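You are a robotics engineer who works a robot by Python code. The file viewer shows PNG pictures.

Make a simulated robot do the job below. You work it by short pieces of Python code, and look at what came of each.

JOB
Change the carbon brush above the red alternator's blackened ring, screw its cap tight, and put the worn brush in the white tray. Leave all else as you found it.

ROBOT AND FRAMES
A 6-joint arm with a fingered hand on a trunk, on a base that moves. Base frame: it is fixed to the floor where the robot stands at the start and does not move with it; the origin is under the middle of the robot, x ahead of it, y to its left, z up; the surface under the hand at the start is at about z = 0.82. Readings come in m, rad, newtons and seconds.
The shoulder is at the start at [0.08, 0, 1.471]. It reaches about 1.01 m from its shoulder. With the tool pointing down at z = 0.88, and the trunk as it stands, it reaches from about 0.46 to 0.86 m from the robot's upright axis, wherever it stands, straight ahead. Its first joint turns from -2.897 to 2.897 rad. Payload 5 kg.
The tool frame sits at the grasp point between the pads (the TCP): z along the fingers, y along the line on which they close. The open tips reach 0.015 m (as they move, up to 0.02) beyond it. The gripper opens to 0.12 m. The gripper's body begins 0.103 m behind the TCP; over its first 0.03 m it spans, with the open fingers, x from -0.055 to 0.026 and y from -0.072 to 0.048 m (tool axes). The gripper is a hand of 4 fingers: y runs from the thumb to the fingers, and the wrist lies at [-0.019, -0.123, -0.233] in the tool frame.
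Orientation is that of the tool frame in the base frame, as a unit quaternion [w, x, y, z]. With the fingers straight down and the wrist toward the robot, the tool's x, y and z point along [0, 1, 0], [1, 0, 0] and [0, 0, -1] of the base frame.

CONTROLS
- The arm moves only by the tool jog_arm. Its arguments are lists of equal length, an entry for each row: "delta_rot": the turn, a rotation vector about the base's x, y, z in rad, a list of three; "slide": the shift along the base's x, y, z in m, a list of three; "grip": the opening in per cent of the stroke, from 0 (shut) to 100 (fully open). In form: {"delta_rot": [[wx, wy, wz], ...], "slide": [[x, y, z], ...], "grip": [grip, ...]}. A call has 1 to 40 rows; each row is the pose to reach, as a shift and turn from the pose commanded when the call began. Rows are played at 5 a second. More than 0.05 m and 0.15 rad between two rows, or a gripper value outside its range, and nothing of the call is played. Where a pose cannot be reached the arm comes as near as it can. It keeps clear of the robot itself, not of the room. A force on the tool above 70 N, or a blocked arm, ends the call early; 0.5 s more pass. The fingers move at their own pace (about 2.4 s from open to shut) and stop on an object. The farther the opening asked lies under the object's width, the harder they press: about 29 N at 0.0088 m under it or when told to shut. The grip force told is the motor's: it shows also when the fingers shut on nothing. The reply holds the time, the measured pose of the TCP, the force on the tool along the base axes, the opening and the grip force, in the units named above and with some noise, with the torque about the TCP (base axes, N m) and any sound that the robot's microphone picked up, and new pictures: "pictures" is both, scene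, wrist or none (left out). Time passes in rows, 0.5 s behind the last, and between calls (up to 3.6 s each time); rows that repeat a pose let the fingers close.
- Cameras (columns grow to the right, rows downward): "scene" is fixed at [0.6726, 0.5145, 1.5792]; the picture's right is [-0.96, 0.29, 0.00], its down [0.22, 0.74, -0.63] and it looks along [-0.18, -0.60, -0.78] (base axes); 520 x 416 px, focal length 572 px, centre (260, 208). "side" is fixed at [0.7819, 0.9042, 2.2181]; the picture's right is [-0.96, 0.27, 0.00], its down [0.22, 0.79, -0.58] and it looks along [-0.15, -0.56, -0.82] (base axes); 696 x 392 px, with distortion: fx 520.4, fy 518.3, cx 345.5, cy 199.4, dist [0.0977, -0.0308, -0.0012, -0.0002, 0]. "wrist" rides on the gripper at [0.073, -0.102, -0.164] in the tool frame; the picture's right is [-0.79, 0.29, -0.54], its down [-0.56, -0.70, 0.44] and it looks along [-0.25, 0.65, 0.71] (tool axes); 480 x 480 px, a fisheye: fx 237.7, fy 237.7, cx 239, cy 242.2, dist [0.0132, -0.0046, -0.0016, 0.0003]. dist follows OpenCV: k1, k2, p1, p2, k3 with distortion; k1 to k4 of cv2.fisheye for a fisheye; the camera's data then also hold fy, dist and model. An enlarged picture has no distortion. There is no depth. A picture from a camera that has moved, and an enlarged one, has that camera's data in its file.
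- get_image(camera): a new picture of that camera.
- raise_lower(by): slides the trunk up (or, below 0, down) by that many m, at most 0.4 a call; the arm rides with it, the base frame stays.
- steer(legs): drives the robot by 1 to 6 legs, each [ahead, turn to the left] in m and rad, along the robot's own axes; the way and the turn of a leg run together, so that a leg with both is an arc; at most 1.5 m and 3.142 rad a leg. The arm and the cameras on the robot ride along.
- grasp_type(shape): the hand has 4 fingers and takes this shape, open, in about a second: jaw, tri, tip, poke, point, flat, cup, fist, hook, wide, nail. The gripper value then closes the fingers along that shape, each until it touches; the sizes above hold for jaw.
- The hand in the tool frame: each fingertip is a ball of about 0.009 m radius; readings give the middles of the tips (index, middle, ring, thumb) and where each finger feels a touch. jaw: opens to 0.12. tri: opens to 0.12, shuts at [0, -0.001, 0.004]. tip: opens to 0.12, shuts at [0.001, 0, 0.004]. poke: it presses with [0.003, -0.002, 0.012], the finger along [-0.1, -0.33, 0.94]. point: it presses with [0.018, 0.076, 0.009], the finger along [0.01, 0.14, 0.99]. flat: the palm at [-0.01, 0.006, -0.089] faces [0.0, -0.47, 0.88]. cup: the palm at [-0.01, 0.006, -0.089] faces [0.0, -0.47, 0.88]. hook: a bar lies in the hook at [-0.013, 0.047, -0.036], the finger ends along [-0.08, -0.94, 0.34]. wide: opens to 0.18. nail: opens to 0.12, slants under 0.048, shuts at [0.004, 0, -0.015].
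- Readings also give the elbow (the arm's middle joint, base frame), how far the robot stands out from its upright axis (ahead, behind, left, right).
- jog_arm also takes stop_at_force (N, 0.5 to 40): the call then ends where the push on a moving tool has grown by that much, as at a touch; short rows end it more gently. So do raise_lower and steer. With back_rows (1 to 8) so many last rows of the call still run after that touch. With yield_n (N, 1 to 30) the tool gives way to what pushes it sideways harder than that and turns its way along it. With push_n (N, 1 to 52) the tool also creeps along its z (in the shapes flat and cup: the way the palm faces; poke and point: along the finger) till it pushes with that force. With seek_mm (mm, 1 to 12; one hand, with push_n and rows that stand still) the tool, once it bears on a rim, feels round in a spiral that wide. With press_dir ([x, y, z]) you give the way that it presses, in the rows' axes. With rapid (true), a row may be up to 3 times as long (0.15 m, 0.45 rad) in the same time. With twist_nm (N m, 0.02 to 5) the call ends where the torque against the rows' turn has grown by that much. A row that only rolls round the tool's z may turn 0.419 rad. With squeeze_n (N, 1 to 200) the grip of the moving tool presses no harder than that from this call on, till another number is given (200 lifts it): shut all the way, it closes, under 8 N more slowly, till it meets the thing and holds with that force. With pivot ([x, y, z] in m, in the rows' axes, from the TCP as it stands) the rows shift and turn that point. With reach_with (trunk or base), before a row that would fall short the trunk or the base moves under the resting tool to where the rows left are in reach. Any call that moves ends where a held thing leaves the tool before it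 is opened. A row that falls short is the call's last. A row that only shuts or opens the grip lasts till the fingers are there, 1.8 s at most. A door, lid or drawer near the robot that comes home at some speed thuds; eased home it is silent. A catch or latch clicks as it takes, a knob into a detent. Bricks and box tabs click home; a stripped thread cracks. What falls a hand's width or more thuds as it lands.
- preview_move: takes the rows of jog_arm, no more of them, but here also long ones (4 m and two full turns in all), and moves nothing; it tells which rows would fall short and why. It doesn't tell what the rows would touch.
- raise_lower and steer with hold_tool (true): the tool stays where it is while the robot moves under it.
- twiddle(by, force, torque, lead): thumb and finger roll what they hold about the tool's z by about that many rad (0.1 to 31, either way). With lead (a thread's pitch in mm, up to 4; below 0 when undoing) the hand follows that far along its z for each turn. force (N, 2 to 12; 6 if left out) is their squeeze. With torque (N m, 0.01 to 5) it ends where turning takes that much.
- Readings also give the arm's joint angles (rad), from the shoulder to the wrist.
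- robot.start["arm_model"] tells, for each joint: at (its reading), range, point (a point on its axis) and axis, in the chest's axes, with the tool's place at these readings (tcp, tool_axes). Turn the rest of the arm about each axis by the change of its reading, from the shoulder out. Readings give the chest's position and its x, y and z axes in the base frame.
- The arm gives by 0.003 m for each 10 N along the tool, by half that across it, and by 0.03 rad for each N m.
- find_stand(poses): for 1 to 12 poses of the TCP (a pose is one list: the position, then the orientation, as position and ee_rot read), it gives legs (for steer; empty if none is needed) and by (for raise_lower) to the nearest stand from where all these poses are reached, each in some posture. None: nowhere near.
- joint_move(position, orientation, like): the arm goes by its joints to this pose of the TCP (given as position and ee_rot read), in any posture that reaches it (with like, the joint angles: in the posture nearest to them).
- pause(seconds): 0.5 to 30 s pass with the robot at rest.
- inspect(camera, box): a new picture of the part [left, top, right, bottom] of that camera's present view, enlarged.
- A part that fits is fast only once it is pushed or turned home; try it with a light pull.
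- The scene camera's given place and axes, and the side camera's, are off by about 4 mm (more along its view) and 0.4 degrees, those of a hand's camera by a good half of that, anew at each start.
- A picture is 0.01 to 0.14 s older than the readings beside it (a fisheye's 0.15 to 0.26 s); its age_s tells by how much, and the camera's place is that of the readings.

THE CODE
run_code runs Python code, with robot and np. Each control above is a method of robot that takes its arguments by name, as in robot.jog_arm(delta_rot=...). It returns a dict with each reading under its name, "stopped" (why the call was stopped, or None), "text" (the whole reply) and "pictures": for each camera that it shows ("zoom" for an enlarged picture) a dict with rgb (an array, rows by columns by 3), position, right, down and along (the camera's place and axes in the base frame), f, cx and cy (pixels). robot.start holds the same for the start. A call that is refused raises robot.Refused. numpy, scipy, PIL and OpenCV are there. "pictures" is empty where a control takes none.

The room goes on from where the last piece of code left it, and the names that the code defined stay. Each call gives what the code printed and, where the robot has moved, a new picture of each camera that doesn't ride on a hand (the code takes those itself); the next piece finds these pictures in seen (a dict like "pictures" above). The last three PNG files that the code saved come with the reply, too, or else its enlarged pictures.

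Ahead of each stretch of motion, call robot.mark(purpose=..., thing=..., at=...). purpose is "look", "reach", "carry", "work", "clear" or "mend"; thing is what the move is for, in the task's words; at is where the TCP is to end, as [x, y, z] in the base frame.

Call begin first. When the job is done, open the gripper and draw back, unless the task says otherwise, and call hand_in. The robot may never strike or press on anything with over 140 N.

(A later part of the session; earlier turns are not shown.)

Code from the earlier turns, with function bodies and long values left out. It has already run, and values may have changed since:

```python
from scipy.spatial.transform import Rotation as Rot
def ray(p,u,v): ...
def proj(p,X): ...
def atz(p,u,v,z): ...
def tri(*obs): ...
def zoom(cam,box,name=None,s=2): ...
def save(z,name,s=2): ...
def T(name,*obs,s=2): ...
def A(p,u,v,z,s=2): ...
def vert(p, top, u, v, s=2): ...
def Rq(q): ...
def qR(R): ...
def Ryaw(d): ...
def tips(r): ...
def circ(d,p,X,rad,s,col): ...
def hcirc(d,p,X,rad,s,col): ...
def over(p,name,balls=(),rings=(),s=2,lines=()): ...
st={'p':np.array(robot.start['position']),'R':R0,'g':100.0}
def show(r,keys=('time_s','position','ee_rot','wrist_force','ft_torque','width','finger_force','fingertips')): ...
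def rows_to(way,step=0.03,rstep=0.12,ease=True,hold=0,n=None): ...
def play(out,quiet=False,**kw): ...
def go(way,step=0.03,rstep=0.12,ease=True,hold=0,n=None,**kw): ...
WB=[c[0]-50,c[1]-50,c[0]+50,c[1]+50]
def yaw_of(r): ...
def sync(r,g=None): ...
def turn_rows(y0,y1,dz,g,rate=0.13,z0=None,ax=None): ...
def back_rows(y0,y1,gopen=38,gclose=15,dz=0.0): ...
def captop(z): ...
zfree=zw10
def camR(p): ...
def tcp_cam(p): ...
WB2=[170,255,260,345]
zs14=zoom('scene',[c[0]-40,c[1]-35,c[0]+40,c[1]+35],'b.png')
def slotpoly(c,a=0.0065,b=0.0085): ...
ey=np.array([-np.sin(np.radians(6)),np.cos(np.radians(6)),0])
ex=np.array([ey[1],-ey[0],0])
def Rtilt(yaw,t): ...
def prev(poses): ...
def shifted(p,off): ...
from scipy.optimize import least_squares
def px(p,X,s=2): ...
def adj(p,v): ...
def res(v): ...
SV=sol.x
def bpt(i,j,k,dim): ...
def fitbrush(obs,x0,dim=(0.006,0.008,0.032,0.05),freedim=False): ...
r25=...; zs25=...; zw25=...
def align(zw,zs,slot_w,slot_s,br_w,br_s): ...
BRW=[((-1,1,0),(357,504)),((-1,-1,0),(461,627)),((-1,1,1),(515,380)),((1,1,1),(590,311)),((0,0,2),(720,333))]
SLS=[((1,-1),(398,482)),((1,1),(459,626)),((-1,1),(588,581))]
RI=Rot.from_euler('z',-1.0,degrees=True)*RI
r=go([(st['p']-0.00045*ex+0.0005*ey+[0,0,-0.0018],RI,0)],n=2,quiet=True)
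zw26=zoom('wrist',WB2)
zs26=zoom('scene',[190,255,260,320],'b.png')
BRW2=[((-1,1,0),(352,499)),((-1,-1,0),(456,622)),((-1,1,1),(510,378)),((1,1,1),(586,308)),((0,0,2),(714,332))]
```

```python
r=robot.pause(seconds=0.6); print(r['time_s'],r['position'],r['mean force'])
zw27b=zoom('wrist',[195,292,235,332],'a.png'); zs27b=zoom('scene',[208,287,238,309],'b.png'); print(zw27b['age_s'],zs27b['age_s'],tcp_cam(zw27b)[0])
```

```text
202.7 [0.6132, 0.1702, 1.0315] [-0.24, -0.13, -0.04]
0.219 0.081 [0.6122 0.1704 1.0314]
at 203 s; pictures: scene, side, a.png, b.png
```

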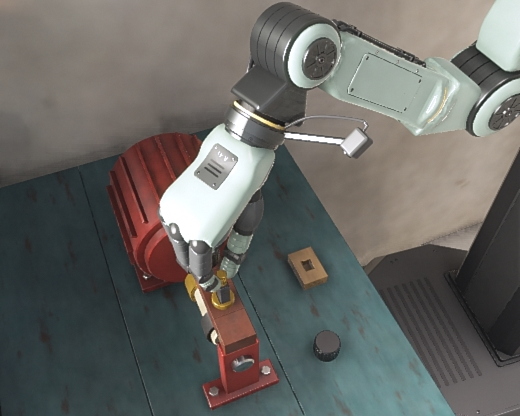

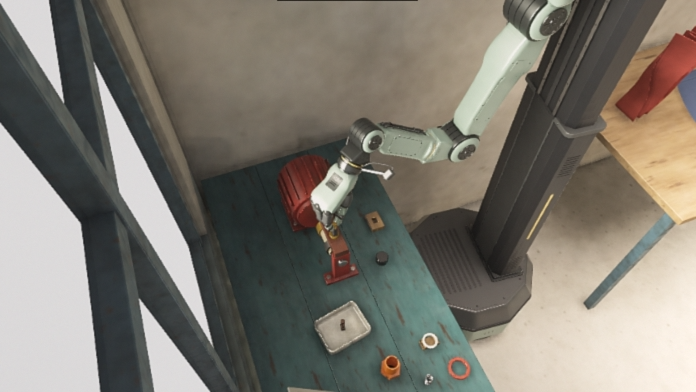

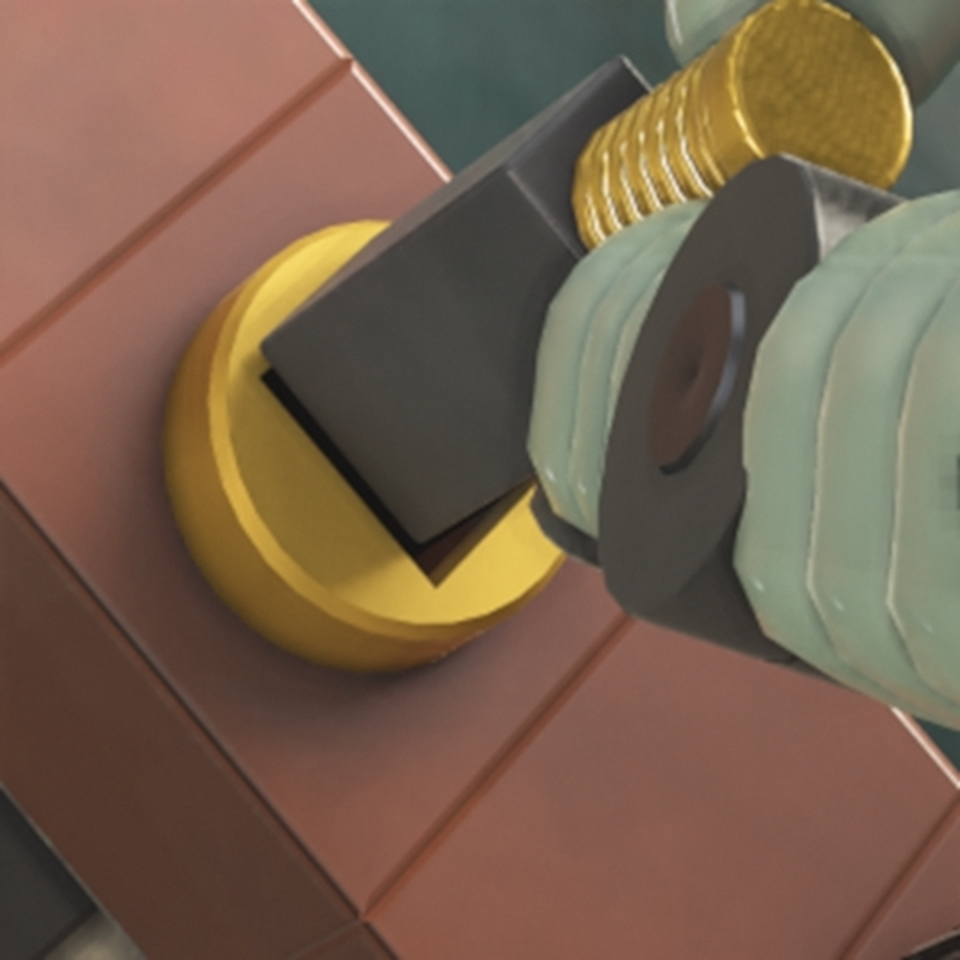

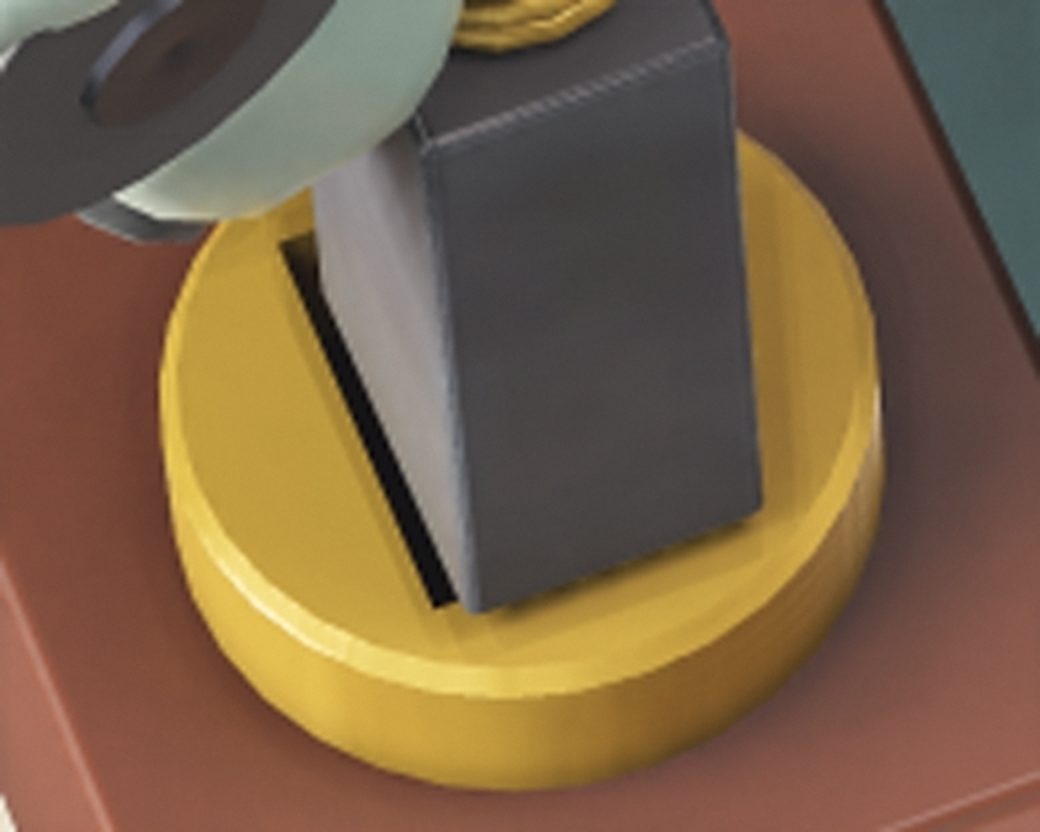

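```python
print(r25['joint angles'],r['joint angles'],r25['ee_rot'],r['ee_rot'])
r=go([(st['p']+0.0003*ex-0.0016*ey,RI,0)],n=2,hold=2,quiet=True); print(r['position'],r['mean force'],r['stopped'],r['joint angles'],r['ee_rot'])
zw28b=zoom('wrist',[195,292,235,332],'a.png'); zs28b=zoom('scene',[208,287,238,309],'b.png'); print(tcp_cam(zw28b)[0])
```

```text
[-0.176, 0.234, 0.0, 1.963, 0.25, -1.501, -0.253] [-0.183, 0.227, 0.0, 1.967, 0.236, -1.494, -0.234] [0.007, 0.504, 0.862, 0.047] [0.008, 0.511, 0.858, 0.048]
[0.613, 0.1686, 1.0323] [-0.36, -0.11, -0.11] None [-0.18, 0.227, 0.0, 1.967, 0.237, -1.492, -0.237] [0.008, 0.511, 0.858, 0.048]
[0.6135 0.1691 1.0314]
at 204 s; pictures: scene, side, a.png, b.png
```

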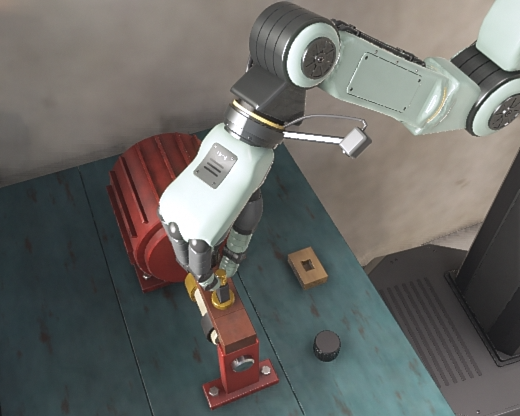

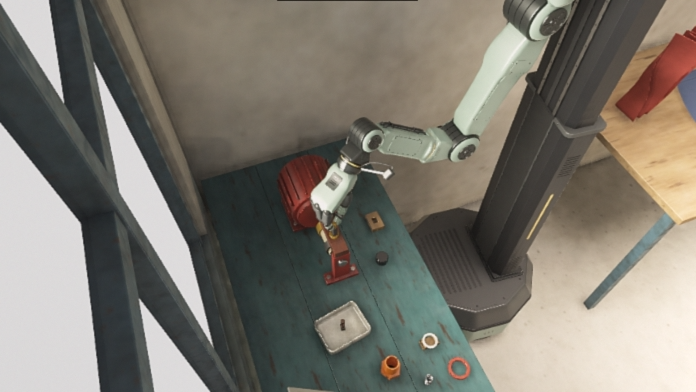

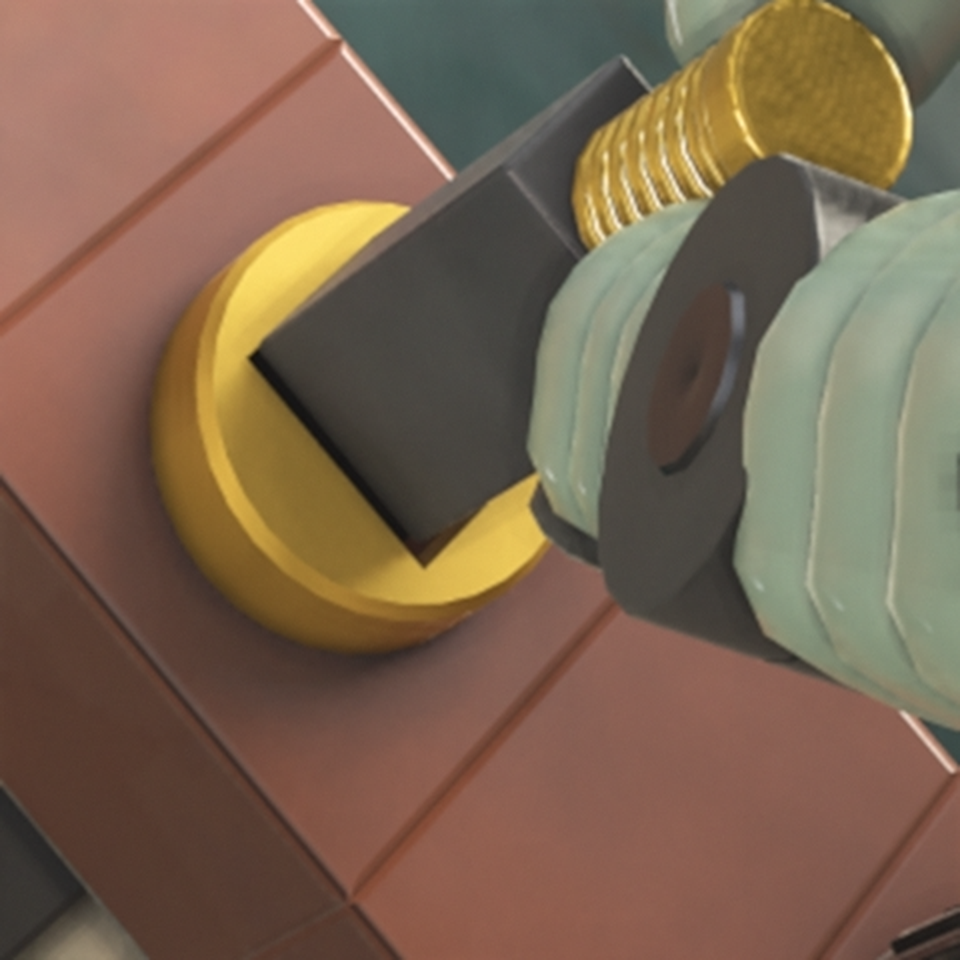

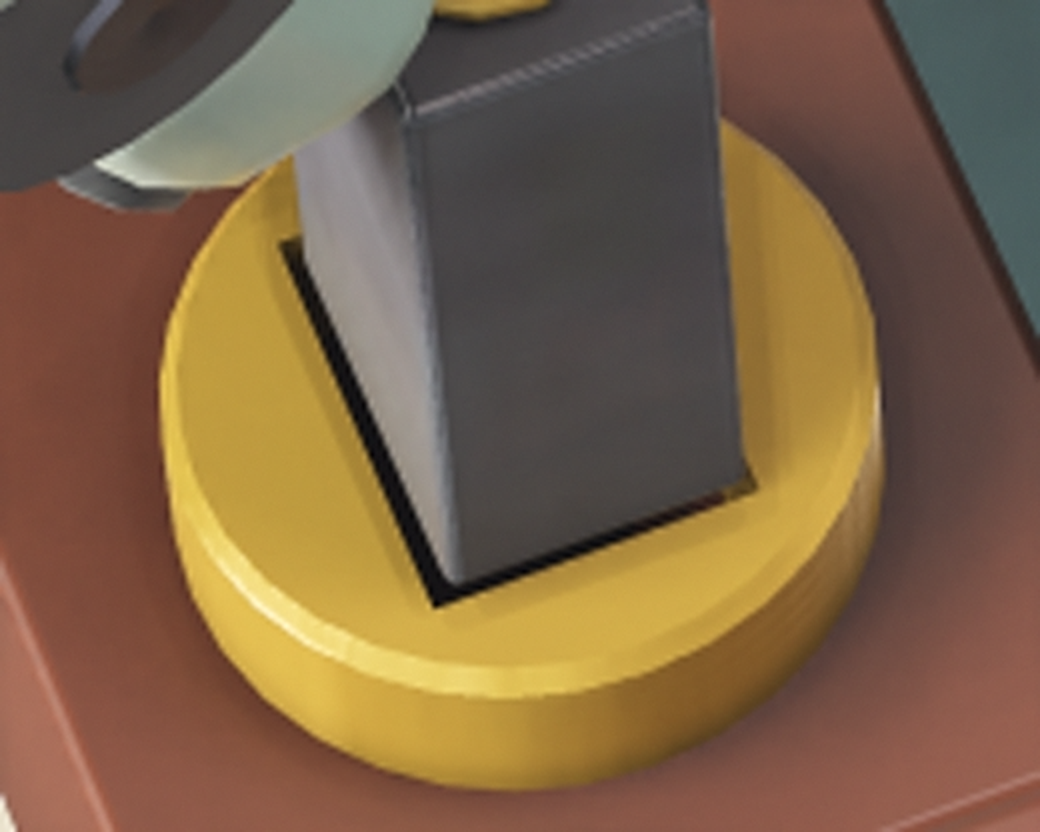

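```python
p=st['p']+0.0003*ex-0.0007*ey
rows=[(p,RI,0),(p,RI,0)]+[(p-[0,0,d],RI,0) for d in (0.001,0.002,0.0035,0.005,0.007)]
r=play(rows,stop_at_force=2.0)
zw29b=zoom('wrist',[195,292,235,332],'a.png'); zs29b=zoom('scene',[190,255,260,320],'b.png'); print(tcp_cam(zw29b)[0])
```

```text
time_s: 205.4
position: [0.6143, 0.1676, 1.0252]
ee_rot: [0.008, 0.511, 0.858, 0.048]
wrist_force: [0.2, 0.4, -0.9]
ft_torque: [0.03, 0.0, -0.01]
width: 0.0069
finger_force: 7.9
shape: tip
fingertips: [[0.0029, 0.0114, 0.0055], [-0.0107, -0.0037, -0.0687], [-0.0334, -0.0046, -0.0777], [0.0008, -0.0143, 0.0044]]
touch: [[0.0047, 0.0052, 0.0036], -, -, [0.0032, -0.0067, 0.004]]
joint angles: [-0.178, 0.218, 0.0, 1.955, 0.239, -1.475, -0.243]
elbow: [0.2038, 0.0255, 1.0828]
joints allow a turn about the tool's z of: [1.571, -1.396]
trunk travel left (down, up): [-0.75, 0.09]
robot x, y, heading: [0.0022, -0.0011, -0.003]
stands out: [0.671, 0.296, 0.338, 0.338]
chest position: [-0.0003, 0.0004, 1.4742]
chest axes: [[1.0, 0.0, 0.0], [0.0, 1.0, 0.0], [0.0, 0.0, 1.0]]
[0.6133 0.1684 1.0249]
at 205 s; pictures: scene, side, a.png, b.png
```

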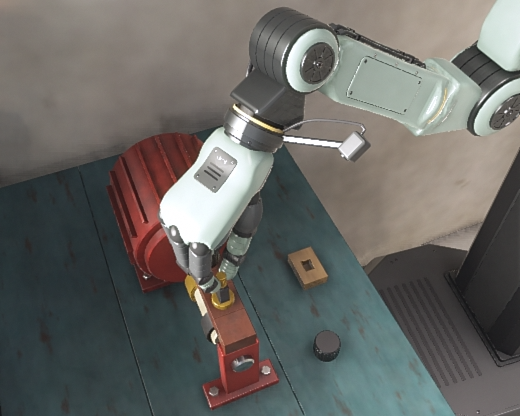

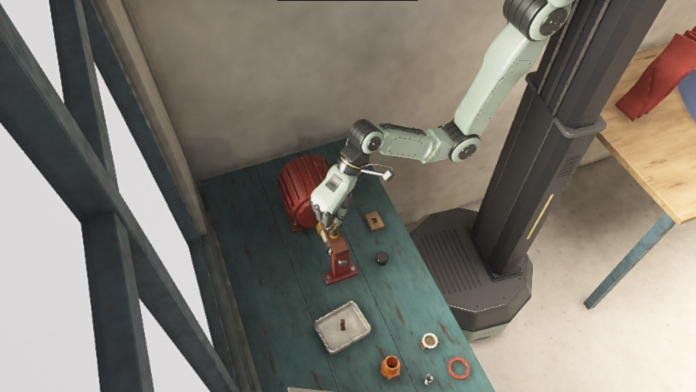

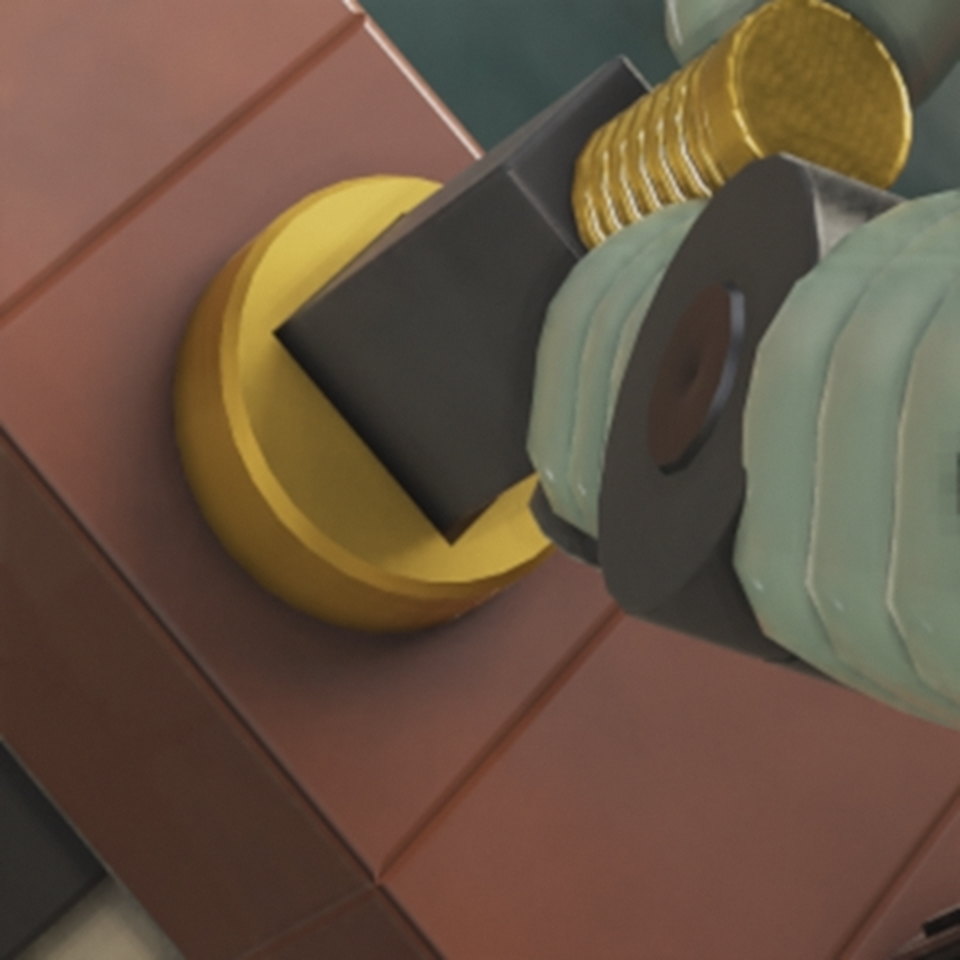

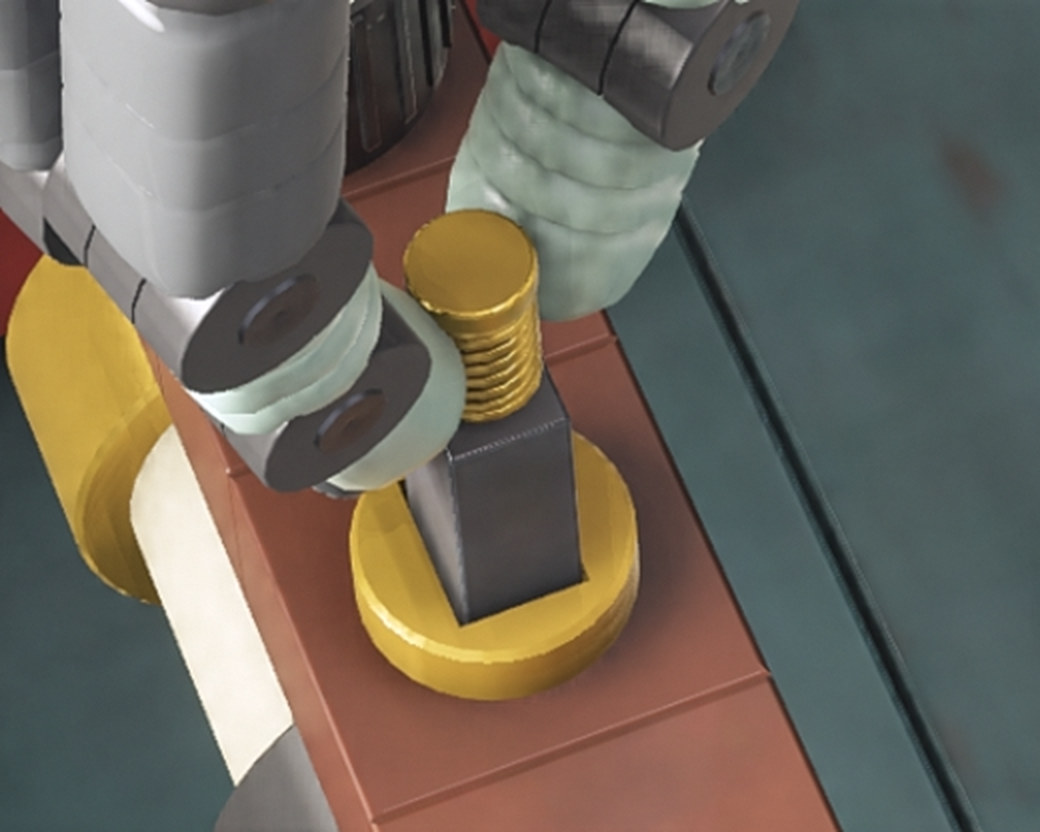

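```python
r=go([(st['p']-0.0002*ex+[0,0,-0.0265],RI,0)],step=0.0035,stop_at_force=2.5); r30=r
zw30=zoom('wrist',WB,'a.png'); zs30=zoom('scene',[190,265,260,330],'b.png'); print(tcp_cam(zw30)[0],st['p'])
```

```text
time_s: 207.9
position: [0.6147, 0.1682, 0.9996]
ee_rot: [0.008, 0.511, 0.858, 0.048]
wrist_force: [-0.8, -0.6, 2.1]
ft_torque: [-0.01, 0.04, -0.01]
width: 0.0069
finger_force: 7.8
shape: tip
fingertips: [[0.0029, 0.0114, 0.0055], [-0.0107, -0.0037, -0.0687], [-0.0334, -0.0046, -0.0777], [0.0008, -0.0143, 0.0044]]
touch: [[0.0038, 0.0048, 0.0041], -, -, [0.0039, -0.0077, 0.0067]]
joint angles: [-0.178, 0.192, 0.0, 1.908, 0.241, -1.401, -0.26]
elbow: [0.195, 0.0199, 1.0794]
joints allow a turn about the tool's z of: [1.745, -1.571]
trunk travel left (down, up): [-0.75, 0.09]
robot x, y, heading: [0.0022, -0.0011, -0.003]
stands out: [0.671, 0.296, 0.338, 0.338]
chest position: [-0.0006, 0.0004, 1.4742]
chest axes: [[1.0, 0.0, 0.0002], [0.0, 1.0, 0.0], [-0.0002, 0.0, 1.0]]
[0.6157 0.1689 0.9993] [0.614  0.1687 0.9995]
at 208 s; pictures: scene, side, a.png, b.png
```

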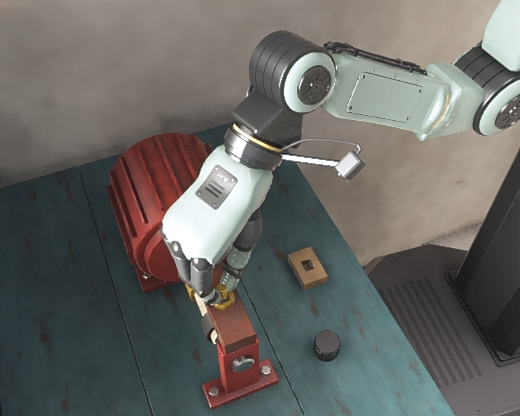

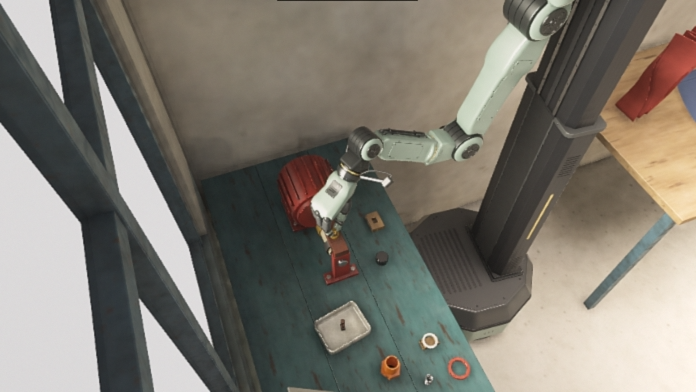

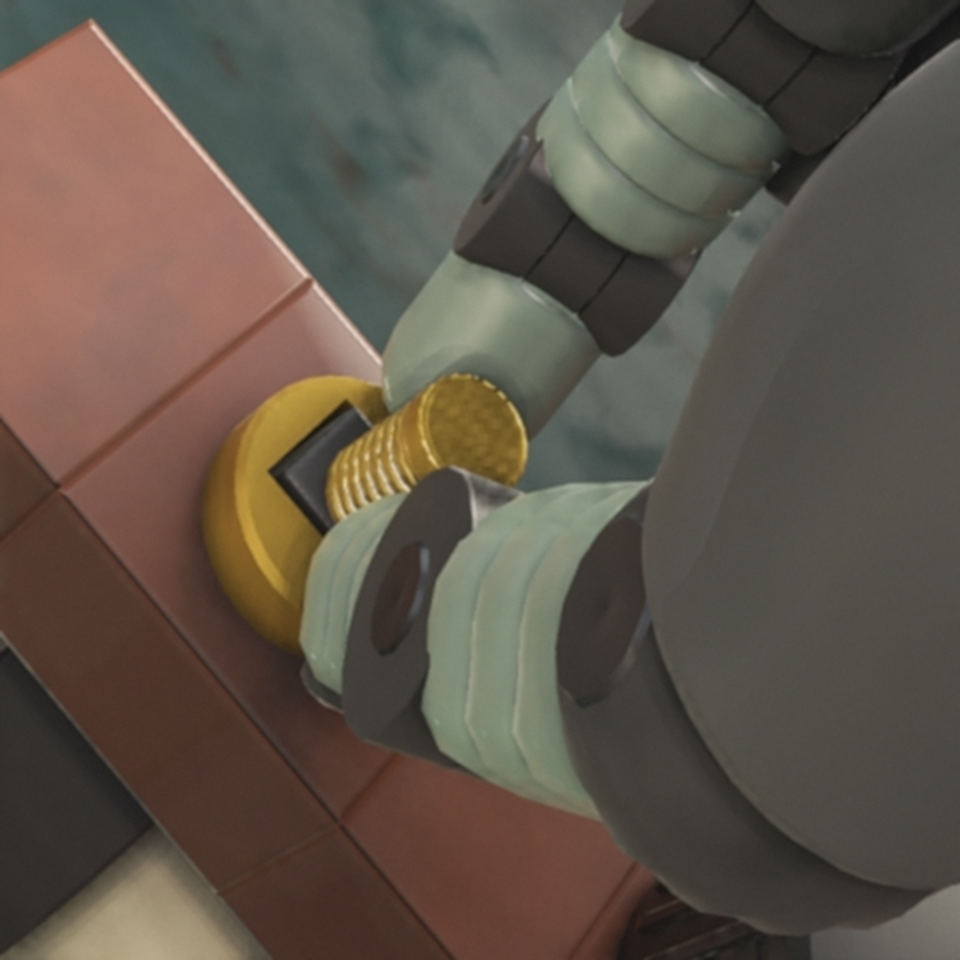

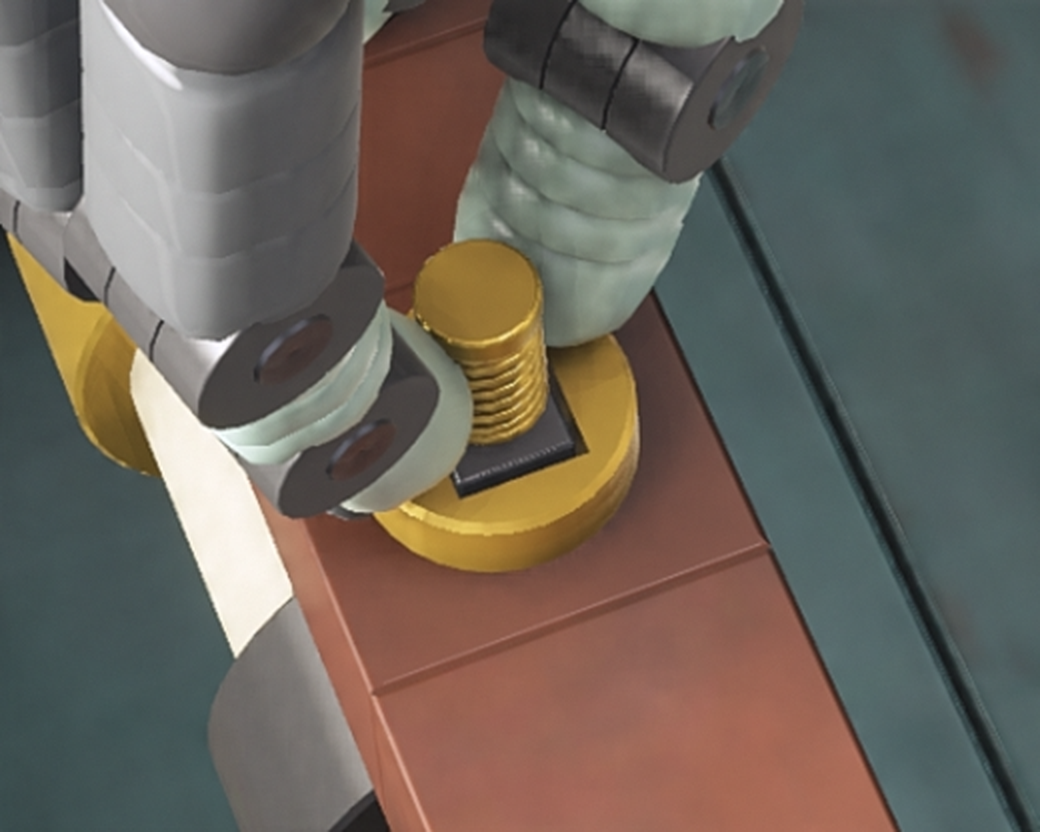

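```python
capP=A(adj(zs14,SV),481,375,0.8205+0.0265); print('parked cap by scene',capP)
p=st['p'].copy()
out=[(p+[0,0,0.0005],RI,15),(p+[0,0,0.002],RI,22),(p+[0,0,0.009],RI,26),(p+[0,0,0.022],RI,30)]
st0=dict(st); st['p'],st['R'],st['g']=out[-1]
out2=rows_to([([0.60,0.172,1.04],Rtilt(29,4),36),([0.55,0.186,1.04],Rtilt(26,2),44),([0.50,0.2,1.0],Ryaw(22),54),([0.478,0.205,0.94],Ryaw(20),64),([0.476,0.205,0.882],Ryaw(20),72)],step=0.03,ease=False)
st.update(st0)
p_,R_,g_=out2[-1]; pm=out2[-2][0]
out2=out2[:-1]+[(pm+(p_-pm)*0.6,R_,g_),(pm+(p_-pm)*0.9,R_,g_),(p_,R_,g_)]
rows=out+out2
t=prev([(p,R) for p,R,g in rows]); print(t)
if t.startswith('every'):
    robot.mark(purpose='clear',thing='new brush',at=[0.614,0.169,1.022])
    r=play(out,quiet=True) if False else None
    robot.mark(purpose='reach',thing='cap',at=[0.476,0.205,0.841])
    r=play(rows,quiet=True); print(r['position'],r['stopped'])
    r=robot.grasp_type(shape='tri'); st['g']=100; r31=r; print(r['text'])
    zw31=zoom('wrist',WB2); tc,Rt=tcp_cam(zw31); print(tc)
    over(zw31,'a.png',[],[(np.array([0.476,0.205,0.847]),0.0166)])
    zs31=zoom('scene',[190,265,260,330]); over(zs31,'b.png',[],[(np.array([0.6149,0.172,1.0023]),0.0058)])
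```

```text
parked cap by scene [0.4764 0.2065 0.847 ]
every row is in reach
[0.4766, 0.2037, 0.8812] None
time_s: 212.9
position: [0.4765, 0.2037, 0.8814]
ee_rot: [0.001, 0.573, 0.819, 0.0]
wrist_force: [-0.2, 0.8, -0.1]
ft_torque: [0.04, 0.01, -0.03]
width: 0.1086
finger_force: 0.2
shape: tri
fingertips: [[0.0115, 0.0685, 0.0038], [-0.0108, 0.0609, 0.0045], [-0.0334, -0.008, -0.0654], [0.0002, -0.0701, 0.0023]]
joint angles: [-0.463, -0.14, 0.0, 1.969, -0.075, -1.185, 0.117]
elbow: [0.0649, -0.0095, 1.0595]
trunk travel left (down, up): [-0.75, 0.09]
robot x, y, heading: [0.0022, -0.0011, -0.003]
stands out: [0.568, 0.296, 0.338, 0.338]
chest position: [-0.0003, 0.0005, 1.4742]
chest axes: [[1.0, 0.0, 0.0], [0.0, 1.0, 0.0], [0.0, 0.0, 1.0]]
[0.4767 0.2028 0.8821]
at 213 s; pictures: scene, side, a.png, b.png
```

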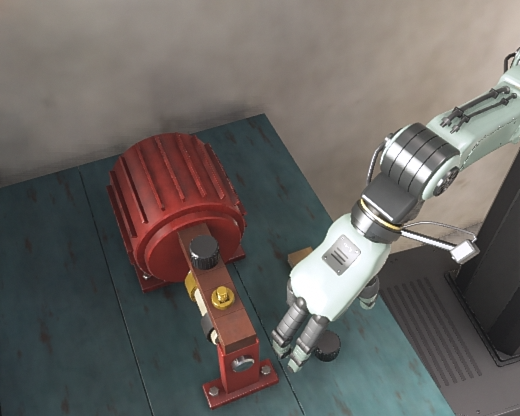

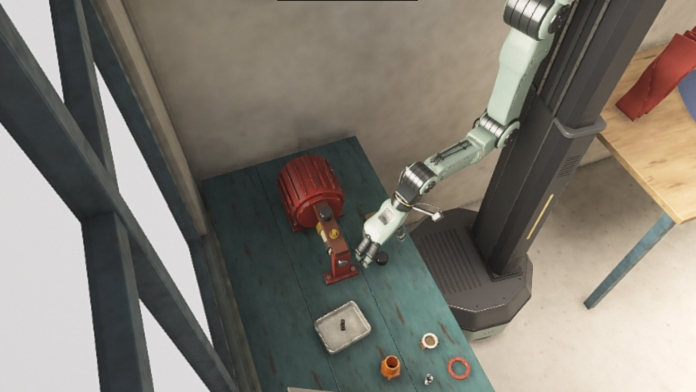

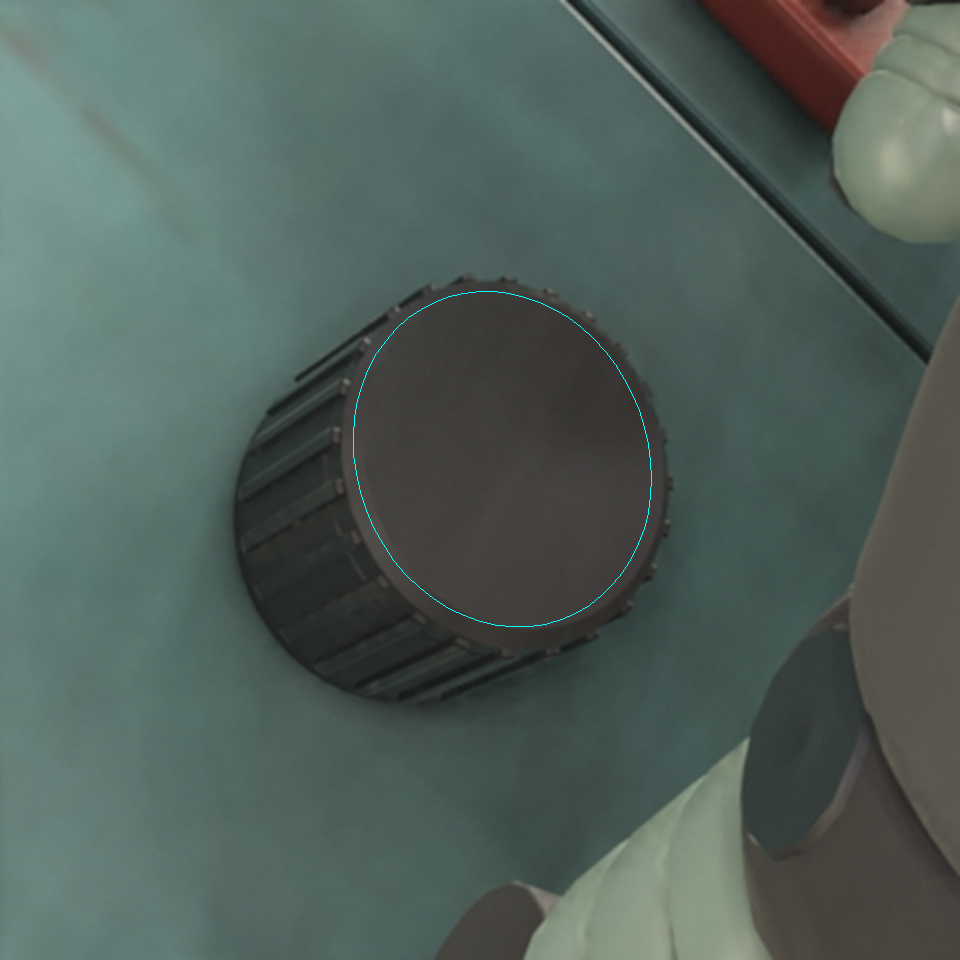

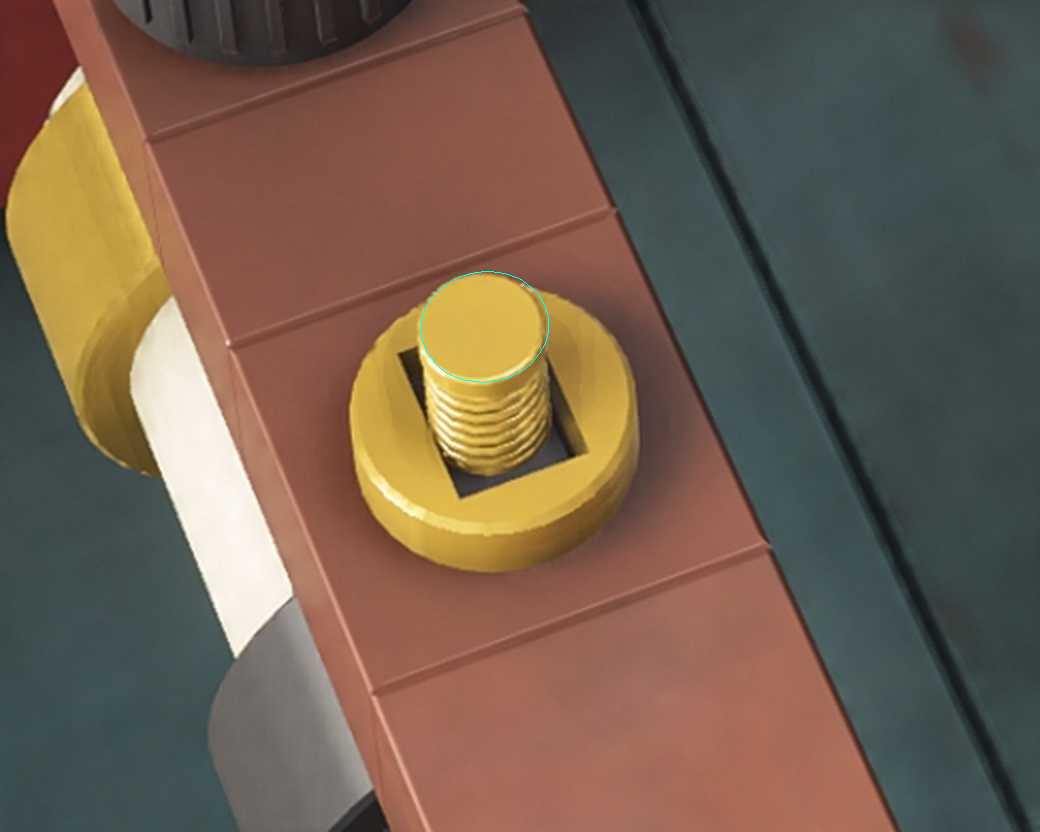

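```python
print(A(zw31,508,462,0.847))
zs_=[0.881,0.878,0.874,0.868,0.861,0.853,0.847,0.843,0.841]
gs_=[90,82,74,66,58,50,44,39,35]
p0_=st['p'].copy(); d=np.array([-0.0003,0.0008])
out=[(np.r_[p0_[:2]+d*min(1,(i+1)/4),z],Ryaw(20),g) for i,(z,g) in enumerate(zip(zs_,gs_))]
p,R,g=out[-1]
out+=[(p,R,15)]*3
r=play(out,squeeze_n=16); r32=r
zw32=zoom('wrist',WB); tc,Rt=tcp_cam(zw32); print(tc); save(zw32,'a.png')
```

```text
[0.4755 0.2044 0.847 ]
time_s: 217.0
position: [0.4765, 0.2052, 0.8418]
ee_rot: [0.001, 0.573, 0.819, 0.0]
wrist_force: [0.0, 0.0, 0.1]
mean force: [-0.25, 0.07, 0.01]
ft_torque: [0.02, -0.02, -0.01]
width: 0.0295
finger_force: 16.4
shape: tri
fingertips: [[0.0118, 0.0225, 0.0047], [-0.0109, 0.023, 0.0037], [-0.0326, -0.007, -0.0761], [0.0009, -0.024, 0.0028]]
touch: [[0.0081, 0.0164, 0.0047], [-0.008, 0.0166, 0.0042], -, [0.0011, -0.0168, 0.0031]]
joint angles: [-0.469, -0.145, 0.0, 1.854, -0.086, -1.065, 0.136]
elbow: [0.0619, -0.0097, 1.0638]
joints allow a turn about the tool's z of: [1.92, -2.269]
trunk travel left (down, up): [-0.75, 0.09]
robot x, y, heading: [0.0022, -0.0011, -0.003]
stands out: [0.549, 0.296, 0.338, 0.338]
chest position: [-0.0003, 0.0004, 1.4742]
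chest axes: [[1.0, 0.0, 0.0], [0.0, 1.0, 0.0], [0.0, 0.0, 1.0]]
[0.4762 0.2064 0.8406]
at 217 s; pictures: scene, side, a.png
```

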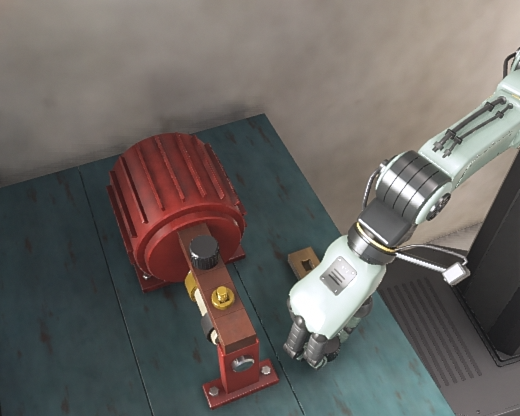

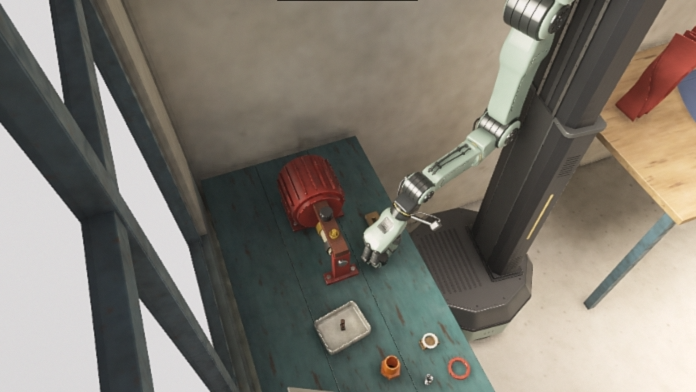

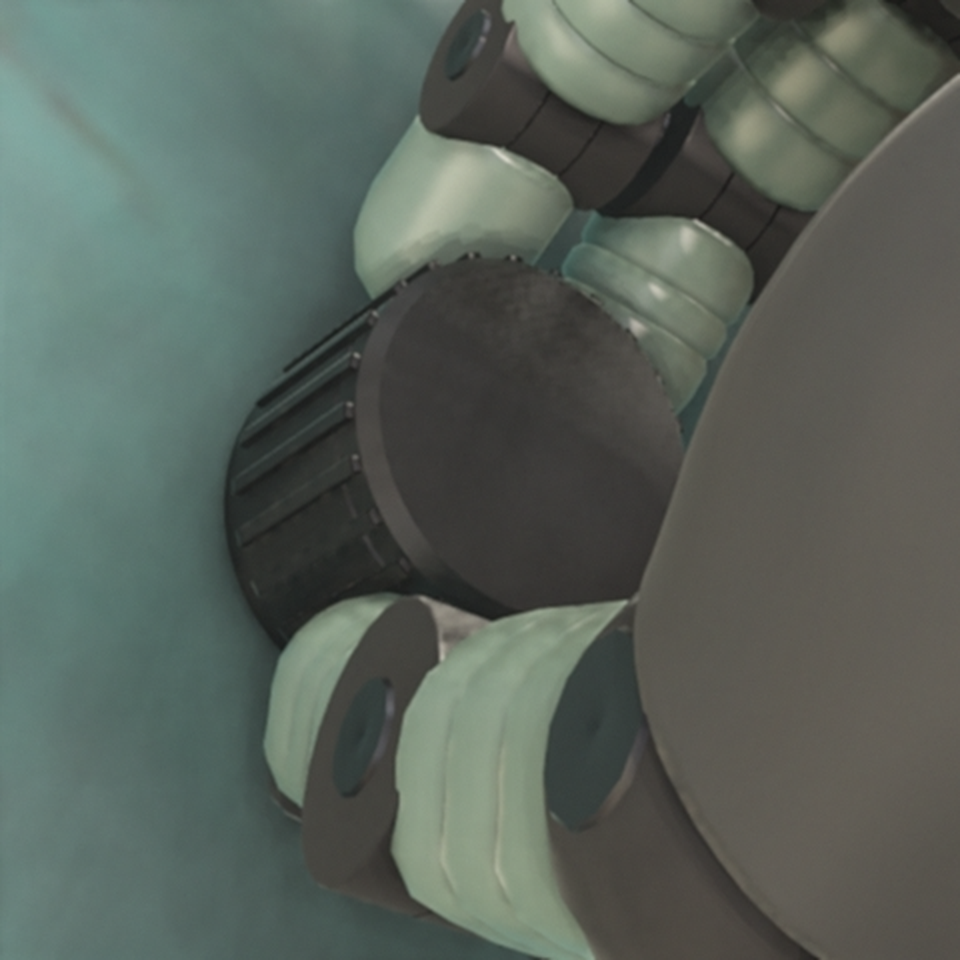

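```python
robot.mark(purpose='carry',thing='cap',at=[0.611,0.173,1.004])
tgt=np.array([0.6106,0.1732,1.013])
rows=rows_to([([0.477,0.205,0.90],Ryaw(22),15),([0.485,0.203,0.97],Ryaw(32),15),([0.515,0.195,1.025],Ryaw(46),15),([0.565,0.183,1.045],Ryaw(60),15),([0.604,0.1742,1.042],Ryaw(68),15),([tgt[0],tgt[1],1.031],Ryaw(68),15),(tgt,Ryaw(68),15)],step=0.024,hold=1)
t=prev([(p,R) for p,R,g in rows]); print(t,len(rows))
if t.startswith('every'):
    r=play(rows); r33=r
    zw33=zoom('wrist',WB); tc,Rt=tcp_cam(zw33); print(tc); save(zw33,'a.png'); save(zfree,'b.png')
    zs33=zoom('scene',[170,245,270,335],'c.png')
```

```text
every row is in reach 19
time_s: 221.1
position: [0.6118, 0.1721, 1.0115]
ee_rot: [-0.001, 0.19, 0.982, 0.001]
wrist_force: [-0.5, 0.1, -1.1]
ft_torque: [-0.02, -0.04, -0.01]
width: 0.0295
finger_force: 16.1
shape: tri
fingertips: [[0.0121, 0.0218, 0.0044], [-0.0111, 0.0225, 0.0041], [-0.034, -0.0046, -0.078], [0.0009, -0.024, 0.0028]]
touch: [[0.0088, 0.0165, 0.0043], [-0.0081, 0.0163, 0.0032], -, [0.0018, -0.0165, 0.0031]]
joint angles: [-0.099, 0.389, 0.0, 1.695, 0.571, -1.719, -0.894]
elbow: [0.2688, 0.0178, 1.1086]
joints allow a turn about the tool's z of: [2.269, -0.698]
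trunk travel left (down, up): [-0.75, 0.09]
robot x, y, heading: [0.0022, -0.0011, -0.003]
stands out: [0.678, 0.296, 0.338, 0.338]
chest position: [-0.0, 0.0005, 1.4742]
chest axes: [[1.0, 0.0, -0.0002], [0.0, 1.0, 0.0], [0.0002, 0.0, 1.0]]
[0.6116 0.1718 1.0118]
at 221 s; pictures: scene, side, a.png, b.png, c.png
```

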